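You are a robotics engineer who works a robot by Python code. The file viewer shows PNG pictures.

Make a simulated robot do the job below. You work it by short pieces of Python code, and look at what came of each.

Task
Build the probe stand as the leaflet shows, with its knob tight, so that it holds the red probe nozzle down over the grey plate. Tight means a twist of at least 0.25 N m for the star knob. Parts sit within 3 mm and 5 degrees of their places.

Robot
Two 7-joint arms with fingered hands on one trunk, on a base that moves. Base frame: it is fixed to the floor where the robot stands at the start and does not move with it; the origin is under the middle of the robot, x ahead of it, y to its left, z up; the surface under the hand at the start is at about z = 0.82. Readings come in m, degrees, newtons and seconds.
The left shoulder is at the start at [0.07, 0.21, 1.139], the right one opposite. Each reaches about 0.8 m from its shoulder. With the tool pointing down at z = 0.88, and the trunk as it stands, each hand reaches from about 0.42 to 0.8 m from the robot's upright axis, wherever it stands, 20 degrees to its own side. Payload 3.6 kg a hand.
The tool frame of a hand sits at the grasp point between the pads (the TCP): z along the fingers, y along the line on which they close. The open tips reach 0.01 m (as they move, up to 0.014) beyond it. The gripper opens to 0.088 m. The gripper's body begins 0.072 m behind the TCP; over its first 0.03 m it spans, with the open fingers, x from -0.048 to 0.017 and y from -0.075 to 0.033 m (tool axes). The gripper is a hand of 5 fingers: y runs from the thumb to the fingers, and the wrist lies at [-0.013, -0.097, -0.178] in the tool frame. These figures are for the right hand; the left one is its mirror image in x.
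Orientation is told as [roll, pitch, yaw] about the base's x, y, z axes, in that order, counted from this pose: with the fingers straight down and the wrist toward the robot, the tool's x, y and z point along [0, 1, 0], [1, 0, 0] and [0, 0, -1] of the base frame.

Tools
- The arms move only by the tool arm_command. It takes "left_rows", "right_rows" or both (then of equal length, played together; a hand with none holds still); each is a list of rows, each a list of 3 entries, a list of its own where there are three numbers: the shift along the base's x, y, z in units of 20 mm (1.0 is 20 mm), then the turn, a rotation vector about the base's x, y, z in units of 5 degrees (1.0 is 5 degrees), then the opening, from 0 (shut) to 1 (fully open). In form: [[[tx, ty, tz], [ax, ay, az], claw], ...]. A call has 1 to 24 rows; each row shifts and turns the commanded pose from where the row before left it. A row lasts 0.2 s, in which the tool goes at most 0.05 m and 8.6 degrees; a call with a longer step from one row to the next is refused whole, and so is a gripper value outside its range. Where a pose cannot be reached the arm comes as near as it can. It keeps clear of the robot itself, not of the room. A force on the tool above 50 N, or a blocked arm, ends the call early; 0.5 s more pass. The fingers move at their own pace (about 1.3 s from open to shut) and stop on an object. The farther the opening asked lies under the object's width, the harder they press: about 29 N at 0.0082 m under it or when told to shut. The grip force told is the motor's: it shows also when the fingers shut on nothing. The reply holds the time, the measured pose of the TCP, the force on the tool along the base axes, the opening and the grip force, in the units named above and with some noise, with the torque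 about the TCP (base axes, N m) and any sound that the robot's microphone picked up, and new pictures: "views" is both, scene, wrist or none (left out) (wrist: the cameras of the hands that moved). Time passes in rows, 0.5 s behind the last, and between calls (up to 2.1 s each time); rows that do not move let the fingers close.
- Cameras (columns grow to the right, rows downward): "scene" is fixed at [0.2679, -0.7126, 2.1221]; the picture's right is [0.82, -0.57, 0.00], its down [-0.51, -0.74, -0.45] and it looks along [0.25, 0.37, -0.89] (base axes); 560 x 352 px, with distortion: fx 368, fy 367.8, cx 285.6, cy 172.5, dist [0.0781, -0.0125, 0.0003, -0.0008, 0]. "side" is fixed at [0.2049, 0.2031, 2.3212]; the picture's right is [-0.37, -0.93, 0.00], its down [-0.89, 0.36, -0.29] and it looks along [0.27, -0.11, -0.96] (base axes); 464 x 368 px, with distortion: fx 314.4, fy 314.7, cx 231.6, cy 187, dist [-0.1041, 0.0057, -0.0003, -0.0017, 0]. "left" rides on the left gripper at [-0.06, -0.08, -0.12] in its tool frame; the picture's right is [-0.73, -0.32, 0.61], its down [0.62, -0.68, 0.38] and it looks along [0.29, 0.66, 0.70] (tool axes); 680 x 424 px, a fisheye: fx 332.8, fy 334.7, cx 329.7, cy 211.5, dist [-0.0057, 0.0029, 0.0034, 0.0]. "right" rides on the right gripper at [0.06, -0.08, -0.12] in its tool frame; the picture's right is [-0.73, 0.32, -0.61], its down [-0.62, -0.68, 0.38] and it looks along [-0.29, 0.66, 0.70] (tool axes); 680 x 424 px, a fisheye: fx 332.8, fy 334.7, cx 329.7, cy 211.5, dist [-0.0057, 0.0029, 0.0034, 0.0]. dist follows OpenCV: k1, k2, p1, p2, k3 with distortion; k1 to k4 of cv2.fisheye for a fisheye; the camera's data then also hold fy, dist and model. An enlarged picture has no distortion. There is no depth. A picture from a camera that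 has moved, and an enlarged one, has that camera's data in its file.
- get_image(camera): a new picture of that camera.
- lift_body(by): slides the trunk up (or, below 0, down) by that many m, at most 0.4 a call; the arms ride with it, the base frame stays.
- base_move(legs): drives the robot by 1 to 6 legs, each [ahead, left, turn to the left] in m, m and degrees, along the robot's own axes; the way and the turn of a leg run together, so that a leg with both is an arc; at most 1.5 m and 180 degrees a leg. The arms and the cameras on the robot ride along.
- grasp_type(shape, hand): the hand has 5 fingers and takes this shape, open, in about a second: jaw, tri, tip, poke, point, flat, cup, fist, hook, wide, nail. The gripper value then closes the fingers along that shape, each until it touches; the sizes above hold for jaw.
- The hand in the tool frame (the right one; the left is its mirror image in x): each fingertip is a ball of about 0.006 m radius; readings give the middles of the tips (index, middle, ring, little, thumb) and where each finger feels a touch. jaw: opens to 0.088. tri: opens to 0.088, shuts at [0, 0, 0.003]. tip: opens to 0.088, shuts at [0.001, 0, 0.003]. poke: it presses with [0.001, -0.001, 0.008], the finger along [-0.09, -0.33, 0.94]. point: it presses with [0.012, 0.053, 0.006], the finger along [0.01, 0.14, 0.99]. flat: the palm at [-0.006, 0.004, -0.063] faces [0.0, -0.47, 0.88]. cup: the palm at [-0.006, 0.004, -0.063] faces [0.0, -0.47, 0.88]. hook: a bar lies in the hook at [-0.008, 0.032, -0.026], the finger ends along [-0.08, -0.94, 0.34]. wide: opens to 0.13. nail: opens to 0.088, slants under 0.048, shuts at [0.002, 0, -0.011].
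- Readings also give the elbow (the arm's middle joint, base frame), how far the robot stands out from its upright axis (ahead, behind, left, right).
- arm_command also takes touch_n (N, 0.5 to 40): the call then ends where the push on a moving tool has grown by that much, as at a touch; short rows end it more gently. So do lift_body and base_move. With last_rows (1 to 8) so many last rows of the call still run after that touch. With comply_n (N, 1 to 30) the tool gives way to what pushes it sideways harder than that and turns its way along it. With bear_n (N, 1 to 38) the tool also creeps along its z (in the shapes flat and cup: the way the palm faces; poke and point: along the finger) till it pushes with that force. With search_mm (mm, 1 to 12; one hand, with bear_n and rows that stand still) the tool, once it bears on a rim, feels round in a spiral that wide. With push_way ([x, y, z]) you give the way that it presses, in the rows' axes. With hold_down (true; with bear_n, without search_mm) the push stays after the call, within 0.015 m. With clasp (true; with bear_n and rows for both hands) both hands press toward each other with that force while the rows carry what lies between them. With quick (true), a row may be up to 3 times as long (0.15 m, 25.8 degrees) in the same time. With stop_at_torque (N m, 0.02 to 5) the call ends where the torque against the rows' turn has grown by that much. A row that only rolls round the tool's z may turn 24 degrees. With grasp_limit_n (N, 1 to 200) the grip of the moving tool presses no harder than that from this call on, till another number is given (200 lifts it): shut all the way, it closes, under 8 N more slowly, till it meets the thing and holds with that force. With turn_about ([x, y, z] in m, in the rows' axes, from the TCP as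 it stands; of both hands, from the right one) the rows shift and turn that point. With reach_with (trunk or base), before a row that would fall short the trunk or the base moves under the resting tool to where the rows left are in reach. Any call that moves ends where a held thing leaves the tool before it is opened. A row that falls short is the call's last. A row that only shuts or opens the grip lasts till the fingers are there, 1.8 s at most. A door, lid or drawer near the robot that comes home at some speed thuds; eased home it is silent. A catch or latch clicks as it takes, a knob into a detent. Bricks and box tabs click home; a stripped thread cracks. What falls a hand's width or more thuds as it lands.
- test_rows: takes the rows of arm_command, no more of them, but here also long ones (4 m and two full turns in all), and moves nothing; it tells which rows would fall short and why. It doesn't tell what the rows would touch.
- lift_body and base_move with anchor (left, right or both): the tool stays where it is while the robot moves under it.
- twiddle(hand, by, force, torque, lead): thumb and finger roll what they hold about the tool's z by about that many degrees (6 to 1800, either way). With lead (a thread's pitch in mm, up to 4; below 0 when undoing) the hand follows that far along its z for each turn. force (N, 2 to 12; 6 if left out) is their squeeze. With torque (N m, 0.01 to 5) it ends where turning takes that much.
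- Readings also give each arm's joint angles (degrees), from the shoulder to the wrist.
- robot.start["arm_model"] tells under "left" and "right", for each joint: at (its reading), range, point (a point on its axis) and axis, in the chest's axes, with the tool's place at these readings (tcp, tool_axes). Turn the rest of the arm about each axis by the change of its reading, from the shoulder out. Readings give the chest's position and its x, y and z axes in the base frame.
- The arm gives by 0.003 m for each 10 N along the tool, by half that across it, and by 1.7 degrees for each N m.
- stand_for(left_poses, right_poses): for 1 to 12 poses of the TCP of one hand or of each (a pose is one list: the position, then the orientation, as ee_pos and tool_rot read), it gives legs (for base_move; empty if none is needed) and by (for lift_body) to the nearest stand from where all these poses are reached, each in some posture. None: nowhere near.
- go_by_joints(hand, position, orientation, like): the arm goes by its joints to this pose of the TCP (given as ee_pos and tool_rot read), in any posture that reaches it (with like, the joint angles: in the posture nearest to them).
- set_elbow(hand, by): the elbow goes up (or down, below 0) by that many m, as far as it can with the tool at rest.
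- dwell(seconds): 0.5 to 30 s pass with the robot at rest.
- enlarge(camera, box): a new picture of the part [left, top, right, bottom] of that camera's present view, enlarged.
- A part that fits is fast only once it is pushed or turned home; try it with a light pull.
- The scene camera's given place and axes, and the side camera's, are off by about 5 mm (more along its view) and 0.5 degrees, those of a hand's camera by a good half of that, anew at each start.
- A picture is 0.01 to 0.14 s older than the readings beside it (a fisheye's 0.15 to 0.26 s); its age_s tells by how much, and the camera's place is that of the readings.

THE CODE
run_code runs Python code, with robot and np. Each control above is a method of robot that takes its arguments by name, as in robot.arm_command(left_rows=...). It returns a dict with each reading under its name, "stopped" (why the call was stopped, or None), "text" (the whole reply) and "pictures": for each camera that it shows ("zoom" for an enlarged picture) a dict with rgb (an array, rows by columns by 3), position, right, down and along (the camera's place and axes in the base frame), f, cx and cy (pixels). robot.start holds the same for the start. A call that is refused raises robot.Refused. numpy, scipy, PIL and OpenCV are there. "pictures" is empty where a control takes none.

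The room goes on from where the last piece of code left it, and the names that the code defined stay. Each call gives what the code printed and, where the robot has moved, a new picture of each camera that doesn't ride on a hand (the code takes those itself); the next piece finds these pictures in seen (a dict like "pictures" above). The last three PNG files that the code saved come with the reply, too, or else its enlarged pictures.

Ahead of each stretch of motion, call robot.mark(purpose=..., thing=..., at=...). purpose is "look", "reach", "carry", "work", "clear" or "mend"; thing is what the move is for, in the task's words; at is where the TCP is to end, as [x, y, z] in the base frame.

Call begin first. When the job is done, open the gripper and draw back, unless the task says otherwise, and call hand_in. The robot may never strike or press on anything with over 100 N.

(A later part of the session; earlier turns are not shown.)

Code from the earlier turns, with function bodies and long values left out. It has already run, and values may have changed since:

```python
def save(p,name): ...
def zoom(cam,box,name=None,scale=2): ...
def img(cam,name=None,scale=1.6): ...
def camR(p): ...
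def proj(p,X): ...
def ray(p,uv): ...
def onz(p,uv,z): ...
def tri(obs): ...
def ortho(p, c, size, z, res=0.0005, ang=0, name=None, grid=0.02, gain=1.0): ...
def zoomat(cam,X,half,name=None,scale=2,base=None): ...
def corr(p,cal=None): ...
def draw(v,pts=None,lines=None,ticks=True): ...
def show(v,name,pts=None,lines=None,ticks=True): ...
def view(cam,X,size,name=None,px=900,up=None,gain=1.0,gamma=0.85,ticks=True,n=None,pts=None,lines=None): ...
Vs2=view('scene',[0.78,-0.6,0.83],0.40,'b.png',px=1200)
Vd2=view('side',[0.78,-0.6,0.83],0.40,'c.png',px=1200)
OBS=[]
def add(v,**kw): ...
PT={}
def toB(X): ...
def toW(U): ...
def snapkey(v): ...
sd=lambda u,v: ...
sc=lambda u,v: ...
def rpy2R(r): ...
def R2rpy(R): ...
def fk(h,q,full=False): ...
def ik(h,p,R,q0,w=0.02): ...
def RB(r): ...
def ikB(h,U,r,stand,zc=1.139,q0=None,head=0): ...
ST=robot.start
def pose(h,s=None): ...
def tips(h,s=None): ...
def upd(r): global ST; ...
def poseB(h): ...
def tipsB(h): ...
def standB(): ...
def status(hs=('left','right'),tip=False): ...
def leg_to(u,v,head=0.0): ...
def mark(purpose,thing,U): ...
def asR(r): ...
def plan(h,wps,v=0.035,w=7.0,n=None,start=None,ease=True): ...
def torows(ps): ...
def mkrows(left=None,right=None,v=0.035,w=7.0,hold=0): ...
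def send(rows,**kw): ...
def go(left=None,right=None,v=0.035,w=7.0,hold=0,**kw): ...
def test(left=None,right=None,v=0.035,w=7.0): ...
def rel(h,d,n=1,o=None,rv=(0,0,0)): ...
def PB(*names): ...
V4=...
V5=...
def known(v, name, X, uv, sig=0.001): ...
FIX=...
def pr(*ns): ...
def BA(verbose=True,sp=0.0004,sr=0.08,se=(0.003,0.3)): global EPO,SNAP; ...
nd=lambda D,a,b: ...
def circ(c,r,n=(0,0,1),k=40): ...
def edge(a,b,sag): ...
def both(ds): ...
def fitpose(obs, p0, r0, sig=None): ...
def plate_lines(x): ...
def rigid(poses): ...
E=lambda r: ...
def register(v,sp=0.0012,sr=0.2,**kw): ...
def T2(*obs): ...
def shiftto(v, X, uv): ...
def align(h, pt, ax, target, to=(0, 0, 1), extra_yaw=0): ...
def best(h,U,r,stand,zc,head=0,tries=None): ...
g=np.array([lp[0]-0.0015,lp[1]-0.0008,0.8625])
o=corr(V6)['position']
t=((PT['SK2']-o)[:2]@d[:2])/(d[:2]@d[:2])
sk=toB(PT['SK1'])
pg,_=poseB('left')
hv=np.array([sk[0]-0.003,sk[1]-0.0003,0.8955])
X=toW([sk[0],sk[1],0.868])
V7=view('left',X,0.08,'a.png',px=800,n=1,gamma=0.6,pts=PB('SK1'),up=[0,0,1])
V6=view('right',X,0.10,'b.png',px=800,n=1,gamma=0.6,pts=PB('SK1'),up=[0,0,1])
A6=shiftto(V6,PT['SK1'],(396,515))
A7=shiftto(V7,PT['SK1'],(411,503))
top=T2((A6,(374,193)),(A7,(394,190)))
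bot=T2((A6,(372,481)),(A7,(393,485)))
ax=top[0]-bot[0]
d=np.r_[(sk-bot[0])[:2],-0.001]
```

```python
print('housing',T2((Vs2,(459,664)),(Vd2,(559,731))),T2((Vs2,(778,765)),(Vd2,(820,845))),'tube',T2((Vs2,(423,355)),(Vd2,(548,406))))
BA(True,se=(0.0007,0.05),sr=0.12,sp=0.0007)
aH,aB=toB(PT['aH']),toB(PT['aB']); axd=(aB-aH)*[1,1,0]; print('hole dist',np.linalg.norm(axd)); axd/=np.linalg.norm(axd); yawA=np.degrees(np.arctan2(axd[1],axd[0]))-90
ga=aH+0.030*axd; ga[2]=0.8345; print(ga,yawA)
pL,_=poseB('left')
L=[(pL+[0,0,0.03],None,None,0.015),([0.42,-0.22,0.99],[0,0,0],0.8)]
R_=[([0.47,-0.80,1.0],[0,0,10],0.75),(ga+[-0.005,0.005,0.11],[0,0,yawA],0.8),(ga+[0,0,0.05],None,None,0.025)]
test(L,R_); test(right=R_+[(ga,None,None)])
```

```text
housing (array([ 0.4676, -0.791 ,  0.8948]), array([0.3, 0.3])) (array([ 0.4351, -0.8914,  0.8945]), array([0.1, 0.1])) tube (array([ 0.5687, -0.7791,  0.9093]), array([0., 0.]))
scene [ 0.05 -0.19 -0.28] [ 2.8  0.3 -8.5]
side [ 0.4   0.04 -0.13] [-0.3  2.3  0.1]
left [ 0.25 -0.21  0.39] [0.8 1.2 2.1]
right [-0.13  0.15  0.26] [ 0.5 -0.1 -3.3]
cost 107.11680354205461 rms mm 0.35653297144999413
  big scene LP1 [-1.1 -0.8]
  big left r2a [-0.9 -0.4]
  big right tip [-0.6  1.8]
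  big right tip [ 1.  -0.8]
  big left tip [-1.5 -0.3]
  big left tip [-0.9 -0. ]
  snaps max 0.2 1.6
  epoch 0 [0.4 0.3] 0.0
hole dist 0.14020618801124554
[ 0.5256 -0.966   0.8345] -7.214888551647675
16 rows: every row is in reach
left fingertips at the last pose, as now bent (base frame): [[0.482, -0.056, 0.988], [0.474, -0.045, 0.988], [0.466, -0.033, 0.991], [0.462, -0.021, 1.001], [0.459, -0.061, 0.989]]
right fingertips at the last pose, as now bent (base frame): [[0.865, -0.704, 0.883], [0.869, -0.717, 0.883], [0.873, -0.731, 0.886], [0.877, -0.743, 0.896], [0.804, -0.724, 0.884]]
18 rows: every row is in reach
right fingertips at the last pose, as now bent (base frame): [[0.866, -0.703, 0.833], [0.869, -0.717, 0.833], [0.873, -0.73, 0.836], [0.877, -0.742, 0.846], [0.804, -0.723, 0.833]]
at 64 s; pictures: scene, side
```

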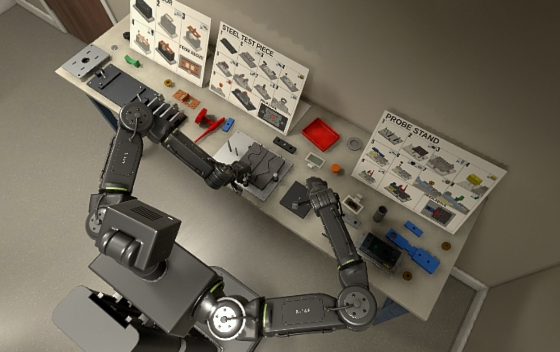

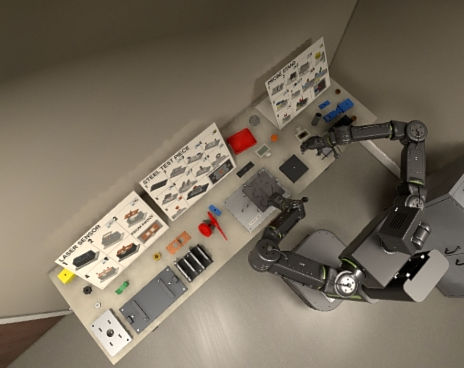

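```python
mark('clear','pin',[0.42,-0.22,0.99])
send(dict(left_rows=rel('left',[0,0,0.001],1,o=0.27)))
mark('reach','blue arm',ga)
go(L,R_,hold=2); status()
V6=view('right',toW([0.53,-0.925,0.84]),0.26,'a.png',px=1100,n=3,gamma=0.7,pts=np.r_[PB('aS','aH','aB','aFR','aNR','aFL','aNL','aTF','aTN','lFL','lNR'),tips('right')])
V7=view('left',toW([0.47,-0.31,0.86]),0.26,'b.png',px=1100,n=2,gamma=0.7,pts=PB('P1','P2','SK1','SK2'))
```

```text
t 69.1 stopped: None stand [-0.0816 -0.3903] -0.32 chest z 1.1447
left [ 0.4218 -0.2205  0.9908] [ 0.1 -0.1 -0.1] F [ 0.5 -0.3 -0.7] T [ 0.03 -0.07 -0.03] open 0.072 grip 0.1 q [ 124.   49. -124.  124.   65.  -62.   82.]
right [ 0.5248 -0.9664  0.8846] [-0.1  0.3 -7.2] F [-0.4 -0.2  0. ] T [ 0.01 -0.01 -0.02] open 0.0695 grip 0.2 q [  85.   60. -101.   44.  108.  -42.  -15.]
  | left joints allow a turn about the tool's z of: [130.0, -90.0]
  | right joints allow a turn about the tool's z of: [80.0, -10.0]
at 69 s; pictures: scene, side, a.png, b.png
```

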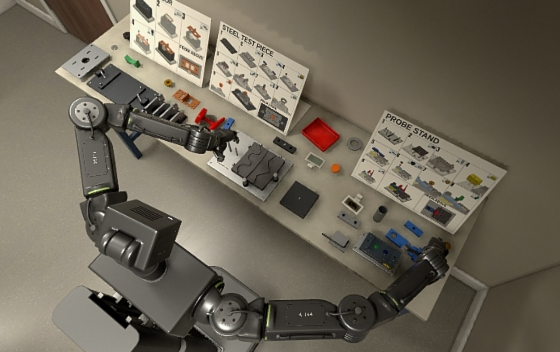

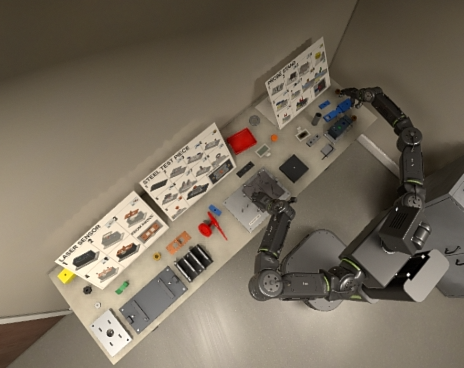

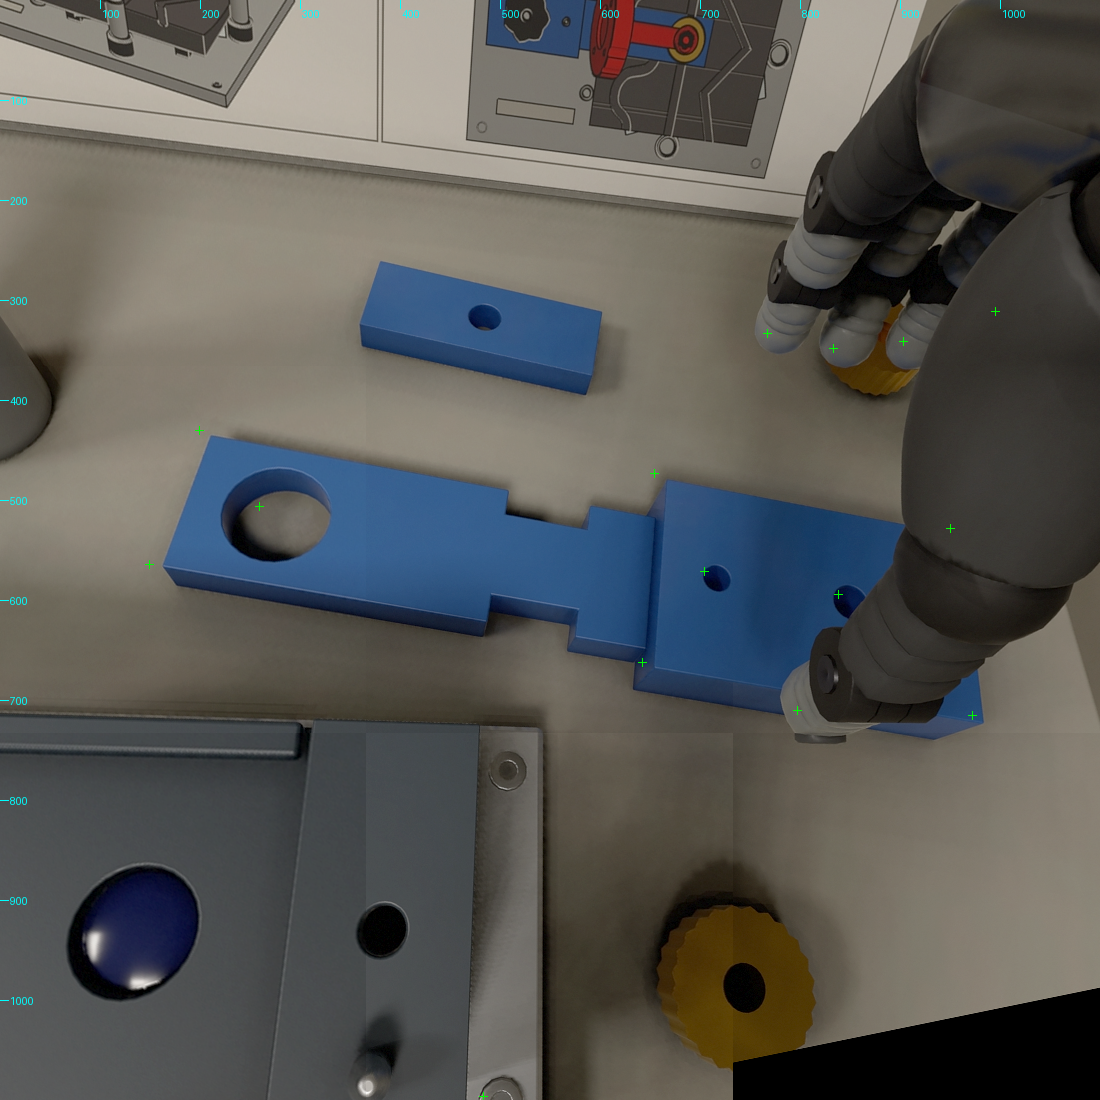

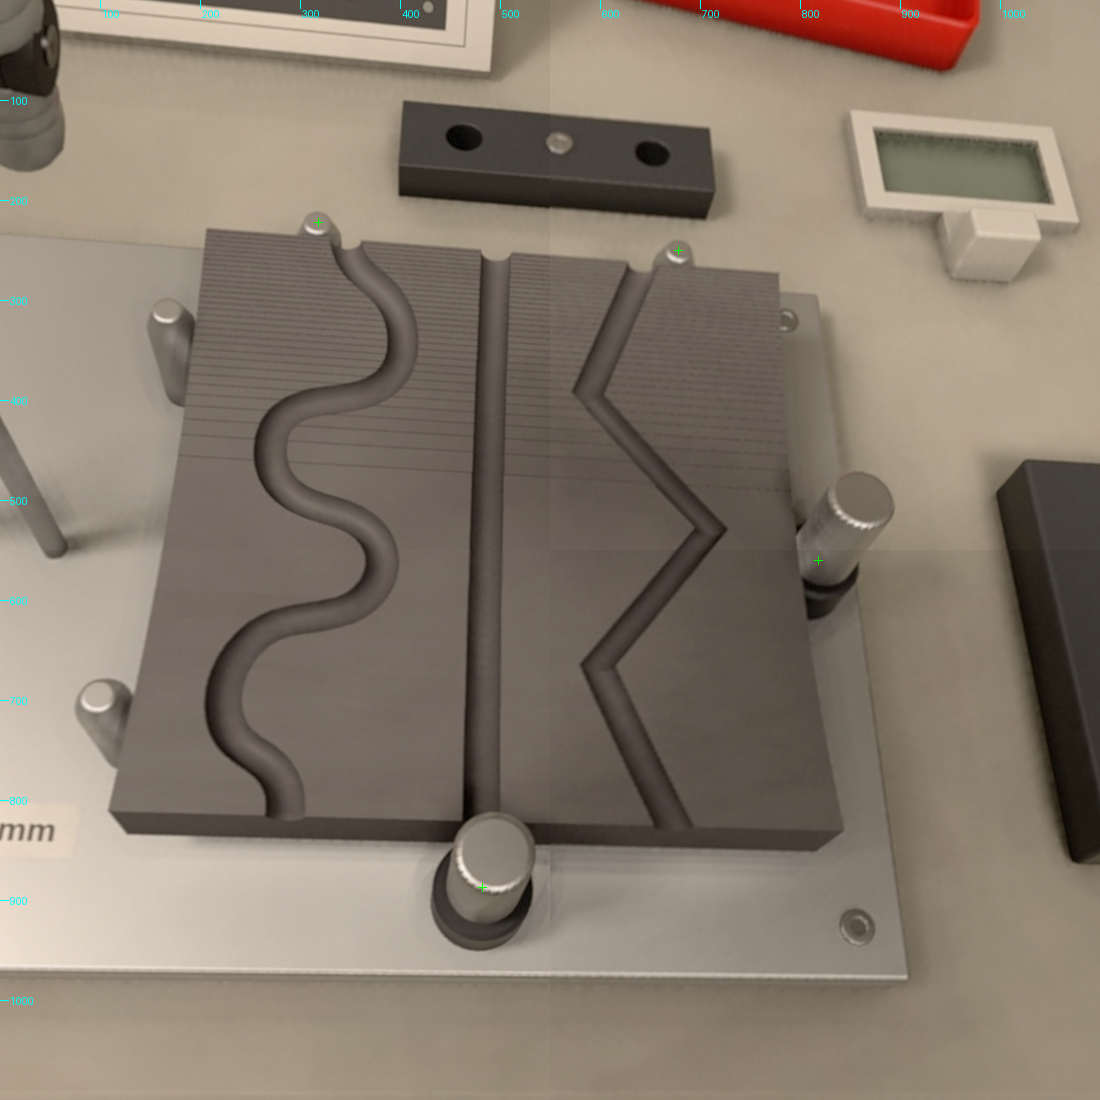

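```python
p,R=pose('right'); print(R.T@(V6['position']-p))
for v in (V6,V7): v['ep']=1
add(V6,aS=(716,578),aB=(276,514),aNR=(983,722),aFL=(668,480),aNL=(656,667),aTF=(211,435),aTN=(164,567),n2=(744,988))
add(V7,P1=(317,222),P2=(678,251),P3=(167,311),P4=(98,697),NR=(857,927),HS=(560,143))
for uv,k in (((495,850),'SK1'),((861,496),'SK2')):
    d=ray(corr(V7),uv); o=corr(V7)['position']; t=((PT[k]-o)[:2]@d[:2])/(d[:2]@d[:2]); print('pin top',toB(o+t*d))
tr=tips('right'); up_=-R[:,2]*0.0012
FIX[:]=[(V6,tr[0]+up_,(778,329)),(V6,tr[1]+up_,(844,342)),(V6,tr[2]+up_,(909,346))]
OBS[:]=[o for o in OBS if o[0] is not V4 and o[0] is not V5]
BA(True,se=(0.0007,0.05),sr=0.12,sp=0.0007)
pr('aS','aH','aB','aFR','aNR','aFL','aNL','aTF','aTN','stud','dowel','SK1','P1')
La=view('right',toW([0.70,-0.81,0.878]),0.17,'a.png',px=1100,n=3,gamma=0.7,up=[0,0,1])
Lb=view('right',toW([0.70,-0.945,0.875]),0.15,'b.png',px=1100,n=2,gamma=0.7,up=[0,0,1])
Lc=view('right',toW([0.70,-0.665,0.878]),0.12,'c.png',px=1100,n=2,gamma=0.7,up=[0,0,1])
```

```text
[ 0.0574 -0.0791 -0.1201]
pin top [ 0.3939 -0.2964  0.883 ]
pin top [ 0.4776 -0.38    0.8798]
scene [-0.01 -0.17 -0.24] [  2.2  -0.4 -11.1]
side [ 0.39  0.09 -0.11] [-0.8  2.4 -1.3]
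left [ 0.25 -0.17  0.39] [1.2 1.5 1. ]
right [-0.13  0.17  0.18] [-0.5 -0.2 -4.6]
cost 95.26674933184974 rms mm 0.35559044276497814
  big scene LP1 [-1.2 -0.7]
  big side aTN [ 0.3 -1. ]
  big left r2a [-0.9 -0.4]
  big right tip [-1.  -0.3]
  big right tip [-1.   0.3]
  big right tip [ 0.1 -2.3]
  snaps max 0.22 1.0
  epoch 0 [0.3 0.7] 0.01
aS [ 0.5252 -0.9636  0.8403]
aH [ 0.5208 -0.9972  0.8411]
aB [ 0.5384 -0.8582  0.8327]
aFR [ 0.5413 -1.0321  0.8406]
aNR [ 0.4921 -1.0257  0.8407]
aFL [ 0.5514 -0.9533  0.8404]
aNL [ 0.5024 -0.9473  0.84  ]
aTF [ 0.5593 -0.8398  0.832 ]
aTN [ 0.5237 -0.8354  0.8315]
stud [ 0.477  -0.1556  0.913 ]
dowel [ 0.4767 -0.1897  0.8944]
SK1 [ 0.3929 -0.2967  0.8485]
P1 [ 0.5586 -0.2493  0.8665]
at 69 s; pictures: a.png, b.png, c.png
```

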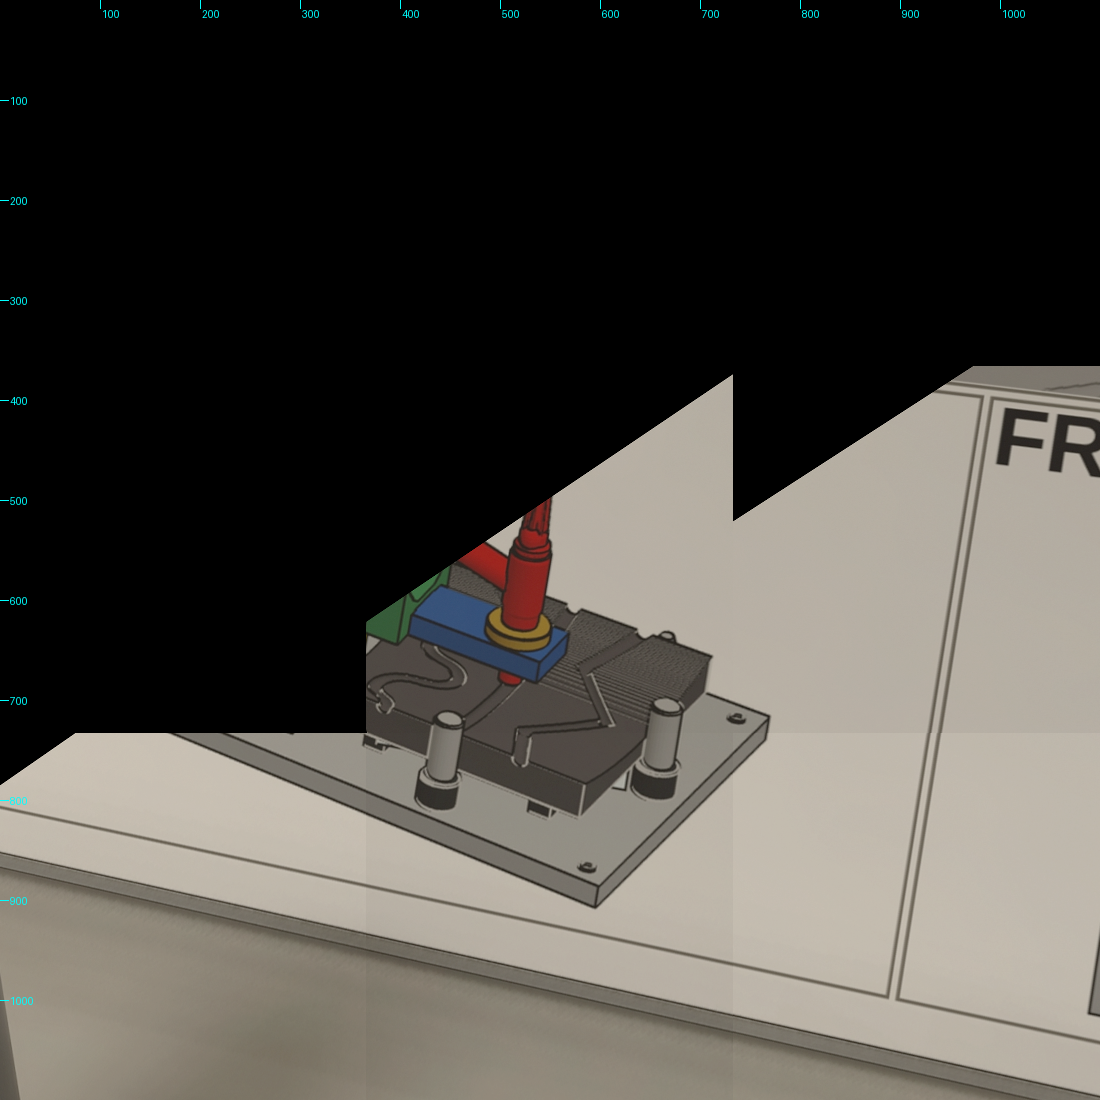

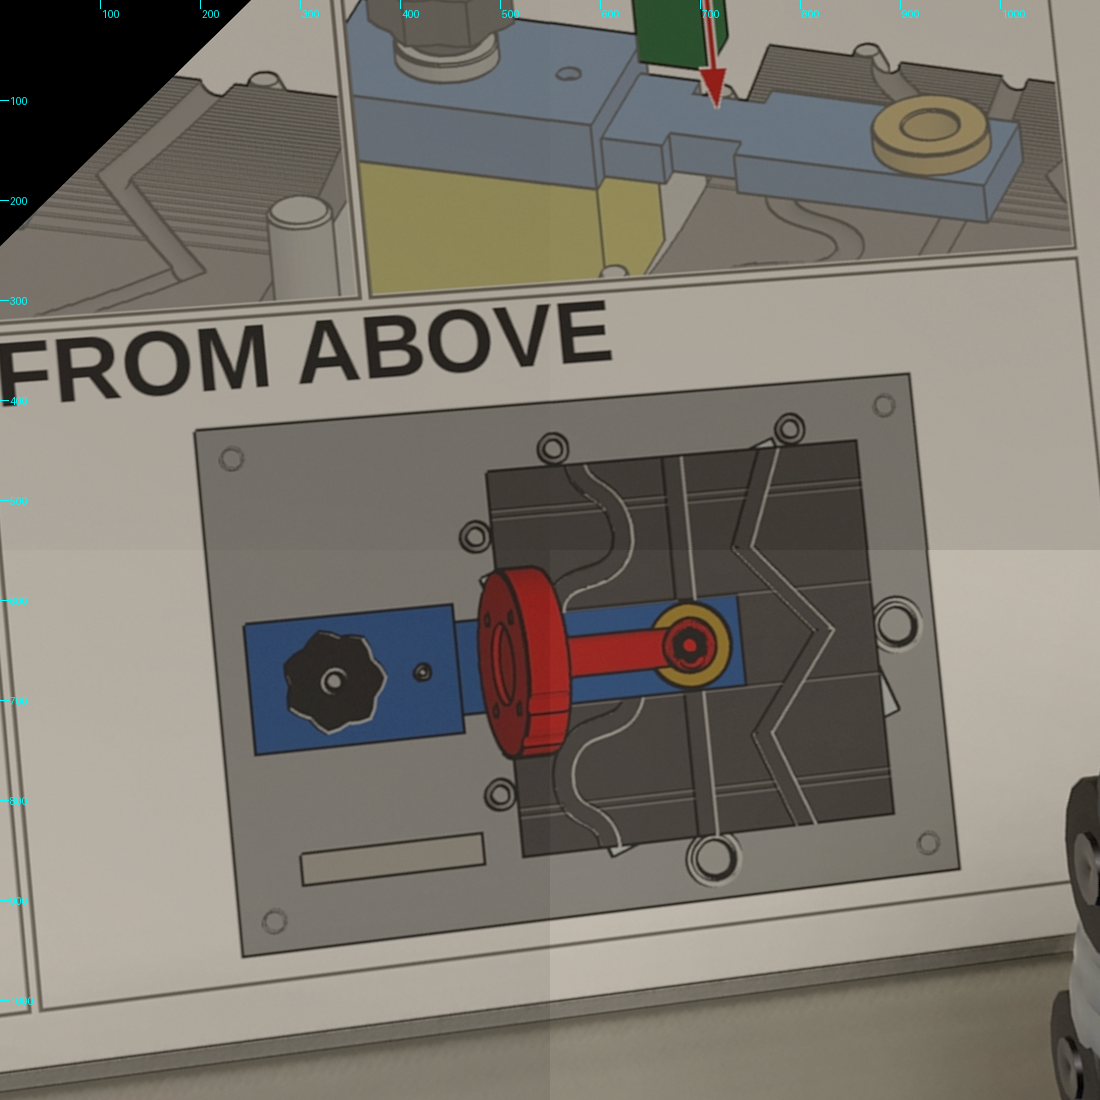

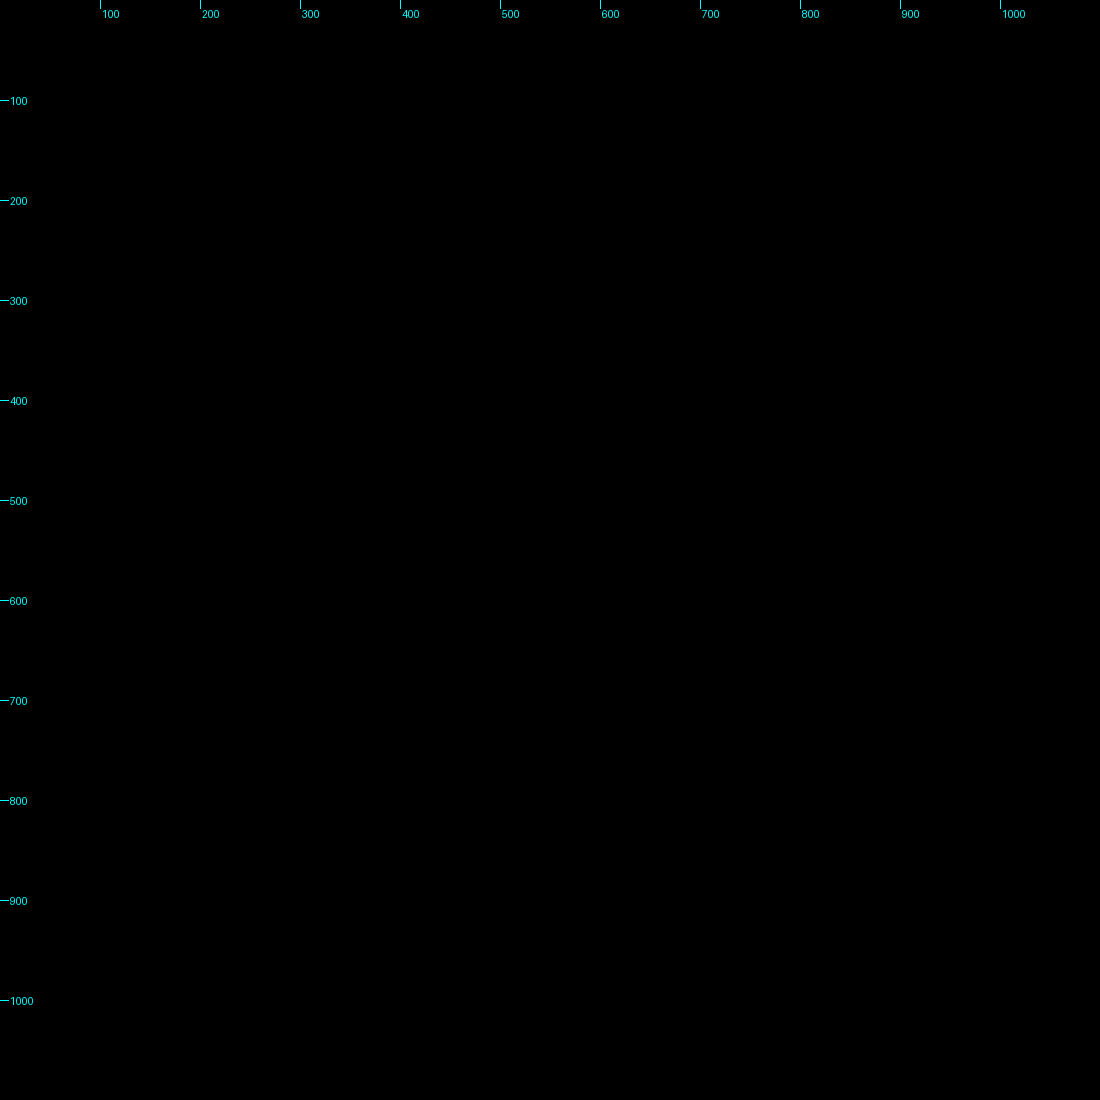

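```python
aH,aB=toB(PT['aH']),toB(PT['aB']); axd=(aB-aH)*[1,1,0]; axd/=np.linalg.norm(axd); yawA=np.degrees(np.arctan2(axd[1],axd[0]))-90
ga=aH+0.032*axd; ga[2]=0.834; print(ga,yawA)
mark('reach','blue arm',ga)
go(right=[(ga+[0,0,0.012],[0,0,yawA],0.75,0.018),(ga,None,0.72,0.008)],hold=1); status(['right'])
send(dict(right_rows=rel('right',[0,0,0],1,o=0.0)),grasp_limit_n=22); status(['right'],tip=True)
V6=view('right',toW([0.53,-0.925,0.84]),0.22,'a.png',px=1100,n=2,gamma=0.7,pts=np.r_[PB('aS','aH','aB','aFR','aNR','aFL','aNL','aTF','aTN'),tips('right')])
```

```text
[ 0.5248 -0.9655  0.834 ] -7.248405680222419
t 70.5 stopped: None stand [-0.0816 -0.3903] -0.32 chest z 1.1447
right [ 0.525  -0.9668  0.8354] [-0.1 -0.3 -7.1] F [-0.6 -0.1  0.2] T [ 0.01 -0.03  0.01] open 0.063 grip 0.1 q [ 76.  58. -97.  39. 113. -36. -21.]
  | right joints allow a turn about the tool's z of: [0.0, 0.0]
t 72.1 stopped: None stand [-0.0816 -0.3903] -0.32 chest z 1.1447
right [ 0.5251 -0.9664  0.8349] [-0.1 -0.5 -7.2] F [ 1.2 -0.   0.3] T [0.01 0.03 0.01] open 0.0401 grip 22.3 q [ 76.  58. -97.  39. 113. -36. -20.]
   tips [[0.0055, 0.0282, 0.0032], [-0.0089, 0.027, 0.003], [-0.024, 0.0269, 0.0], [-0.0363, 0.0228, -0.0096], [0.0012, -0.0286, 0.0024]]
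  | right_touch: [[0.0043, 0.024, 0.0025], [-0.0089, 0.0233, 0.0036], [-0.0234, 0.0224, 0.0001], -, [0.0011, -0.0259, 0.0026]]
  | right joints allow a turn about the tool's z of: [0.0, 0.0]
at 72 s; pictures: scene, side, a.png
```

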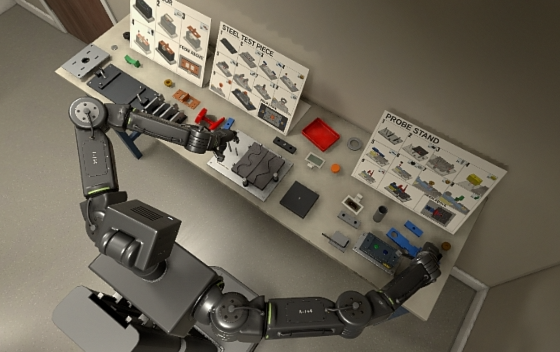

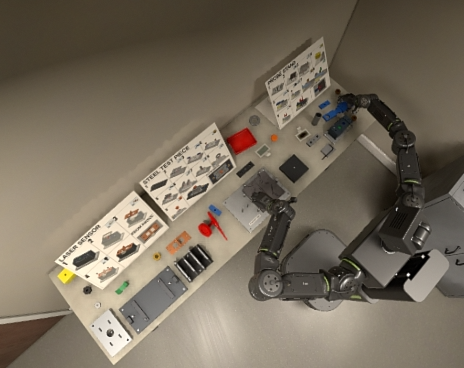

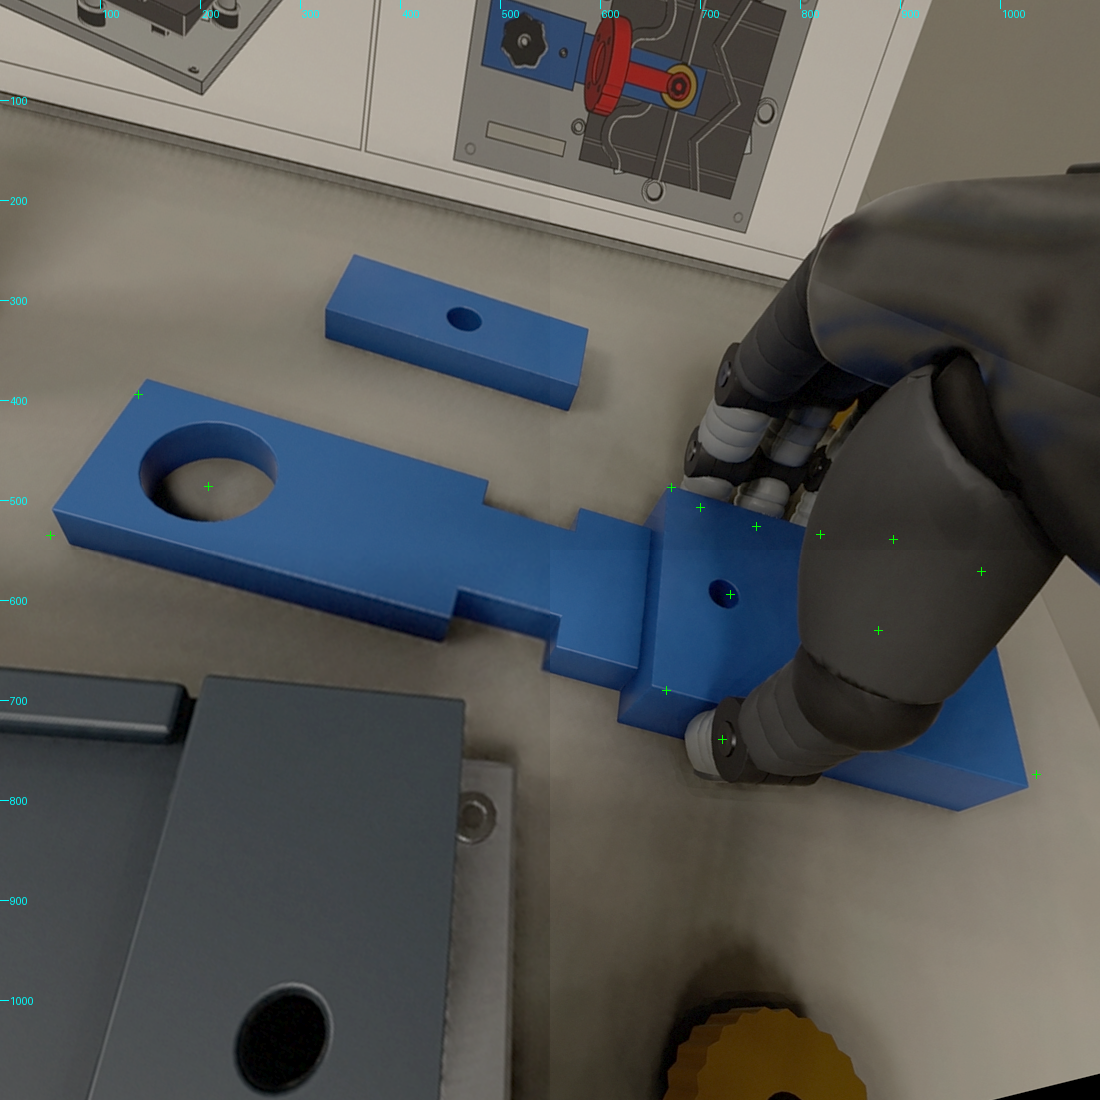

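```python
AMOD=dict(TF=(0.018,0.158,0.01),TN=(-0.018,0.158,0.01),TNb=(-0.018,0.158,0),TFb=(0.018,0.158,0),B=(0,0.14,0.01),S=(0,0.034,0.018),H=(0,0,0.018),FL=(0.025,0.048,0.018),NL=(-0.025,0.048,0.018),NLb=(-0.025,0.048,0),FLb=(0.025,0.048,0),NR=(-0.025,-0.032,0.018),NRb=(-0.025,-0.032,0),FR=(0.025,-0.032,0.018),FRb=(0.025,-0.032,0))
xa=fitpose([(V6,AMOD[k],uv) for k,uv in dict(TF=(147,379),TN=(53,510),TNb=(70,544),B=(208,472),S=(723,594),FL=(668,484),NL=(653,685),NLb=(618,721),NR=(1028,787),NRb=(959,811)).items()],[0.52,-0.997,0.8225],[0,0,-9])
p,R=poseB('right'); armH=(R.T@(xa[:3]-p),R.T@E(xa[3:])); print(armH[0],R2rpy(E(xa[3:]).T@R))
mark('carry','blue arm',[0.42,-0.60,1.0])
R_=[(p+[0,0,0.02],None,None,0.01),(p+[-0.005,0.0,0.13],None,None,0.03),([0.46,-0.80,1.0],[0,0,20],None),([0.42,-0.60,1.0],[0,0,50],None)]
go(right=R_,hold=2); status(['right'],tip=True)
Vy=view('side',toW([0.78,0.66,0.85]),0.26,'a.png',px=1100,gamma=0.9)
V7=view('right',toW(poseB('right')[0]+[-0.03,0.025,0]),0.22,'b.png',px=1000,n=2,gamma=0.7,pts=toW(poseB('right')[0]+(armH[0]+np.array(list(AMOD.values()))@armH[1].T)@poseB('right')[1].T))
```

```text
pose [ 0.5192 -0.995   0.822 ] [ 1.21  1.04 -8.84] res 2.8
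[-0.029  -0.0024  0.0129] [-1.3396 -1.509   1.6497]
t 76.8 stopped: None stand [-0.0816 -0.3903] -0.32 chest z 1.1433
right [ 0.4185 -0.6     1.0007] [ 0.2  0.  49.9] F [ 0.5  0.5 -1.4] T [-0.02 -0.06 -0.01] open 0.0379 grip 22.3 q [ 106.   65. -103.  111.  101.  -52.   -6.]
   tips [[0.0051, 0.0268, 0.0023], [-0.0089, 0.027, 0.003], [-0.0236, 0.0272, 0.0003], [-0.0363, 0.0228, -0.0096], [-0.0003, -0.0291, 0.003]]
  | right_touch: [[0.0048, 0.0239, 0.0022], [-0.0098, 0.0238, 0.0031], [-0.0234, 0.0238, 0.0004], [-0.0364, 0.023, -0.0062], [-0.0006, -0.0259, 0.0034]]
  | right joints allow a turn about the tool's z of: [130.0, -70.0]
at 77 s; pictures: scene, side, a.png, b.png
```

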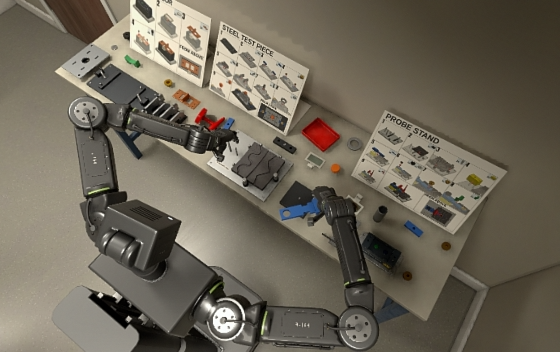

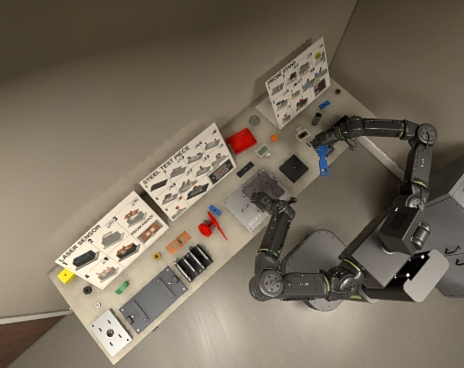

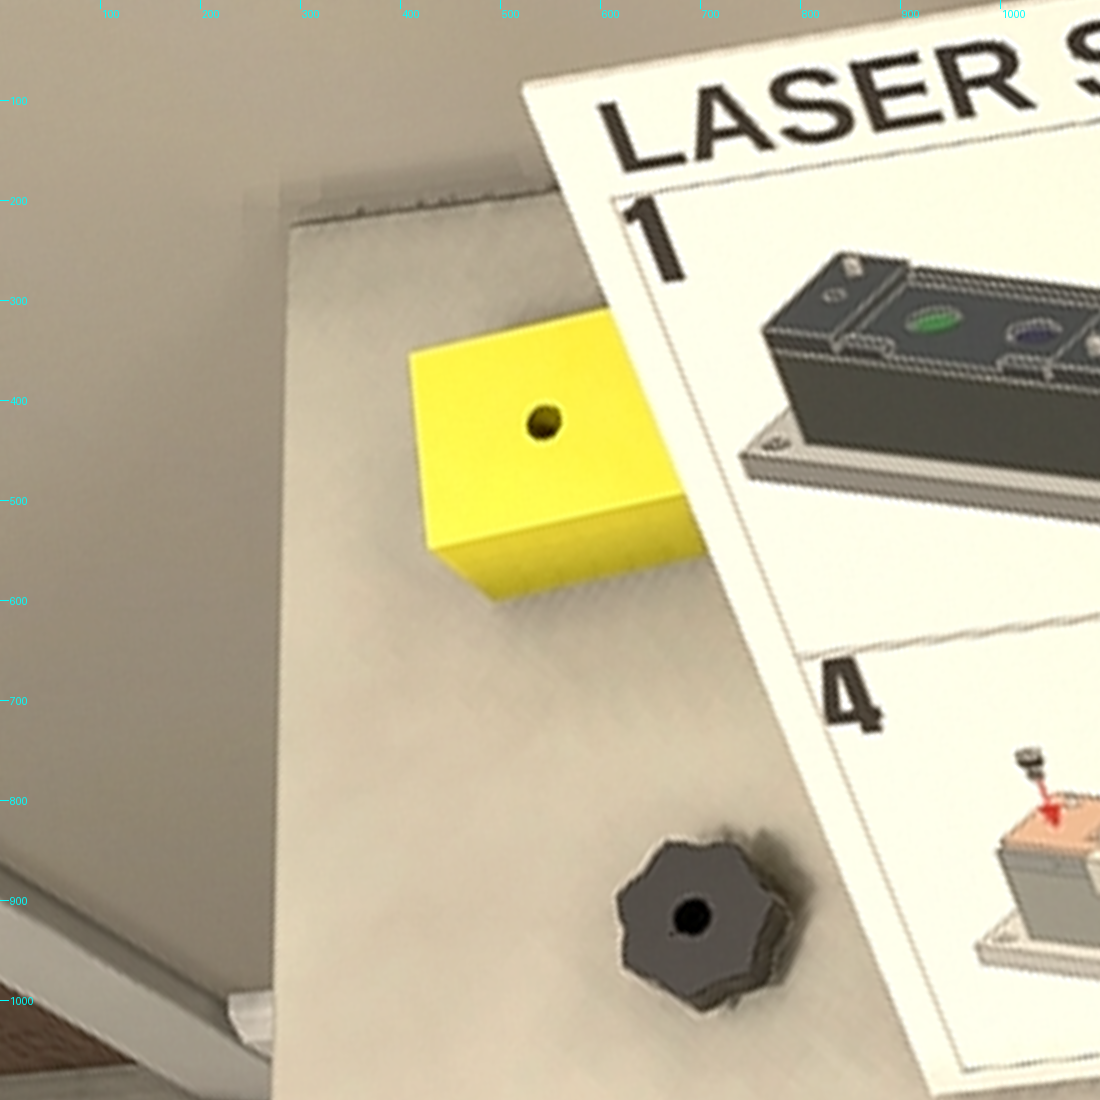

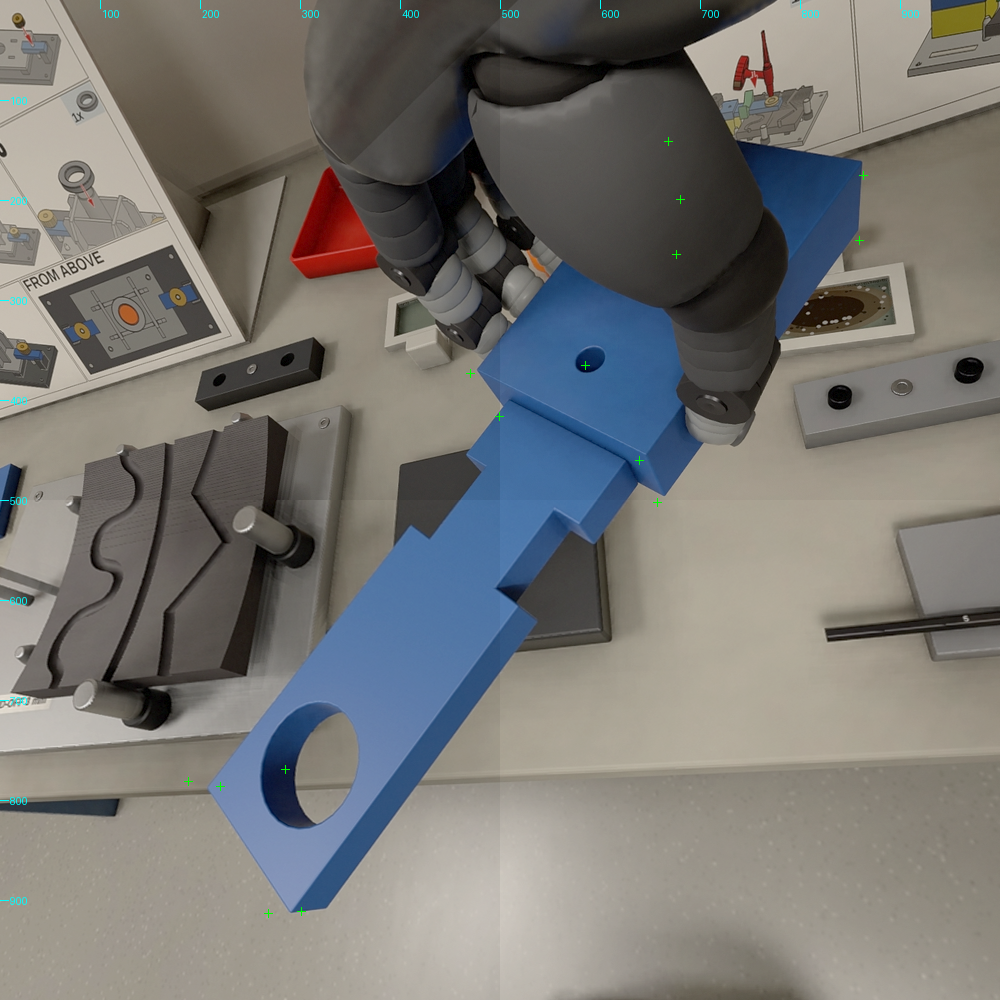

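```python
def heightat(v,uv,X):
    d=ray(corr(v),uv); o=corr(v)['position']; t=((np.array(X)-o)[:2]@d[:2])/(d[:2]@d[:2]); return toB(o+t*d)
print('pins',heightat(V7,(86,694),PT['SK1']),heightat(V7,(246,519),PT['SK2']))
xa=fitpose([(V7,AMOD[k],uv) for k,uv in dict(TF=(209,787),TN=(292,912),TNb=(327,908),B=(310,765),S=(590,358),FL=(477,369),NL=(648,458),NLb=(665,495),NR=(862,160),NRb=(859,222)).items()],[0.44,-0.62,0.988],[0,0,48])
p,R=poseB('right'); armH=(R.T@(xa[:3]-p),R.T@E(xa[3:])); print(armH[0],R2rpy(E(xa[3:]).T@R))
ZT=0.8225
nb=onz(corr(Vy),(497,601),ZT); nt=heightat(Vy,(429,547),nb); print(toB(nb),nt)
zt=nt[2]
for uv in ((410,353),(544,422),(606,306),(684,491)): print(toB(onz(corr(Vy),uv,zt)))
print('table corner',toB(onz(corr(Vy),(291,227),ZT)),'leaflet BL',toB(onz(corr(Vy),(933,1096),ZT+0.003)),'TL',toB(onz(corr(Vy),(523,83),1.088)))
pr('knob','washer','bush')
for st in ((0.06,0.50),(0.10,0.50),(0.12,0.55)):
    for yw in (8,-20):
        print(st,yw,best('left',[0.81,0.668,0.853],[0,0,yw],st,1.14,tries=[ST['left_joint angles']]))
img('side','a.png',2.5); img('scene','b.png',2.5)
```

```text
pins [ 0.3925 -0.2966  0.8758] [ 0.4761 -0.3806  0.8757]
pose [ 0.4414 -0.6213  0.9887] [-0.17  1.04 49.37] res 2.8
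[-0.0314 -0.0015  0.0119] [ 0.3657 -1.0438  0.5047]
[0.7783 0.6836 0.8225] [0.778  0.6839 0.8674]
[0.8272 0.6891 0.8674]
[0.8058 0.6551 0.8674]
[0.8329 0.6397 0.8674]
[0.7847 0.6204 0.8674]
table corner [0.8818 0.7388 0.8225] leaflet BL [0.6462 0.575  0.8255] TL [0.7969 0.5786 1.088 ]
knob [0.6894 0.6278 0.8423]
washer [0.6064 0.6347 0.8263]
bush [0.5916 0.2863 0.8394]
(0.06, 0.5) 8 (np.float64(0.0), -22, array([  83.,    7., -107.,   24.,   83.,  -44.,   35.]))
(0.06, 0.5) -20 (np.float64(5.9), -9, array([  82.,    5., -120.,   11.,  133.,  -40.,  -23.]))
(0.1, 0.5) 8 (np.float64(0.0), -33, array([  89.,   20., -114.,   55.,   70.,  -45.,   59.]))
(0.1, 0.5) -20 (np.float64(0.0), -34, array([  88.,   23., -113.,   50.,   99.,  -34.,    8.]))
(0.12, 0.55) 8 (np.float64(0.0), -31, array([  91.,   17., -116.,   61.,   67.,  -48.,   70.]))
(0.12, 0.55) -20 (np.float64(0.0), -33, array([  90.,   22., -114.,   59.,   87.,  -34.,   25.]))
at 77 s; pictures: a.png, b.png
```

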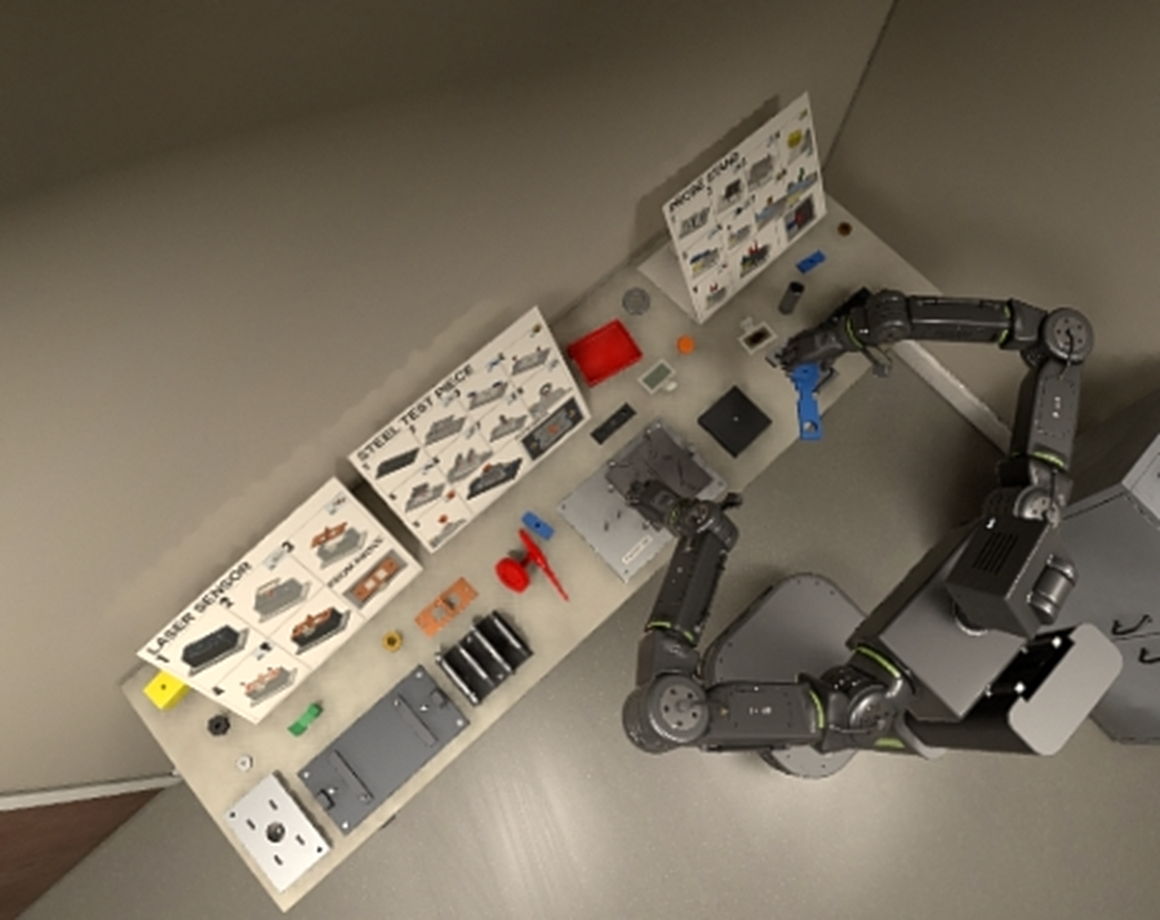

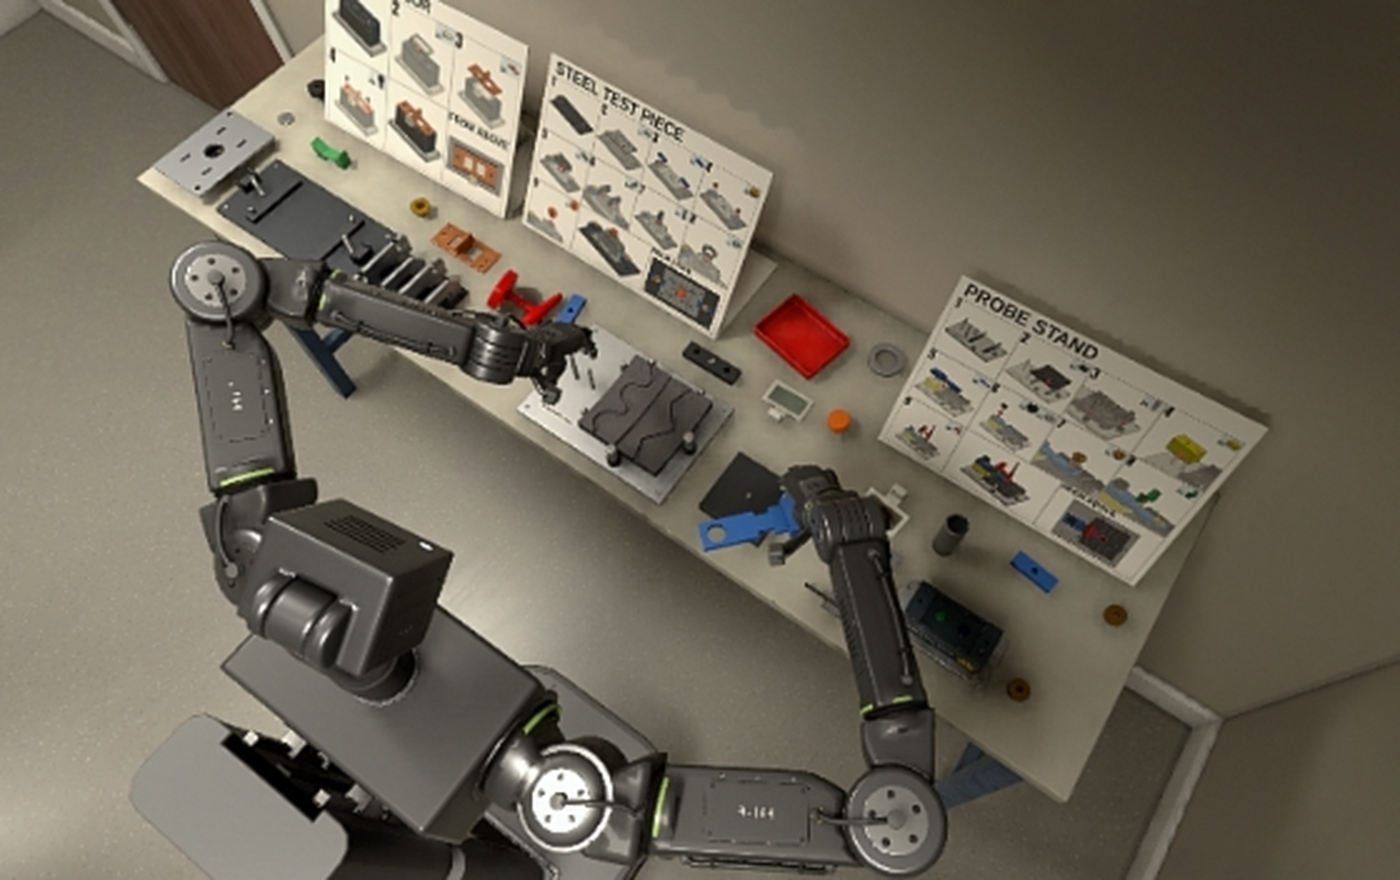

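```python
mark('reach','yellow block',[0.806,0.657,0.86])
upd(robot.base_move(legs=[leg_to(0.09,0.42)])); status()
EPOCH=1
```

```text
t 81.0 stopped: None stand [0.0913 0.4169] 0.28 chest z 1.1438
left [0.591  0.5913 0.9905] [-0.2  0.1  0.8] F [-0.2 -0.3  0.2] T [0.   0.03 0.01] open 0.0721 grip 0.1 q [ 125.   49. -125.  124.   66.  -61.   83.]
right [0.5922 0.2111 1.0002] [ 0.2  0.1 50.2] F [-0.6  0.1 -1.2] T [-0.03 -0.02  0.  ] open 0.0379 grip 22.0 q [ 106.   65. -103.  111.  101.  -52.   -6.]
  | right_touch: [[0.0044, 0.0242, 0.0022], [-0.0086, 0.0239, 0.0034], [-0.0236, 0.024, -0.0005], [-0.0361, 0.0233, -0.0064], [-0.0004, -0.0266, 0.0026]]
at 81 s; pictures: scene, side
```

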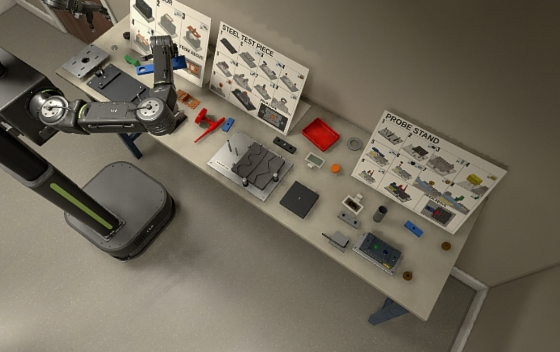

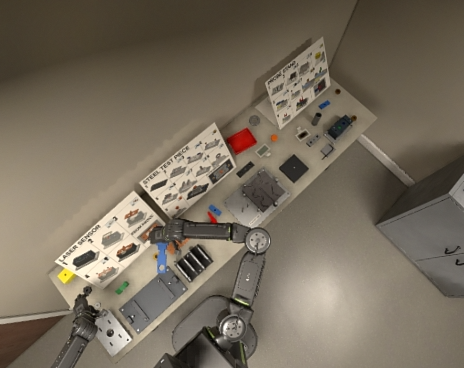

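```python
W1=view('left',toW([0.63,0.56,0.835]),0.24,'a.png',px=1100,n=3,gamma=0.8,pts=PB('knob','washer'))
W2=view('right',toW([0.60,0.42,0.835]),0.36,'b.png',px=1100,n=3,gamma=0.8,pts=PB('knob','washer','bush'))
img('left','c.png')
```

```text
at 81 s; pictures: a.png, b.png, c.png
```

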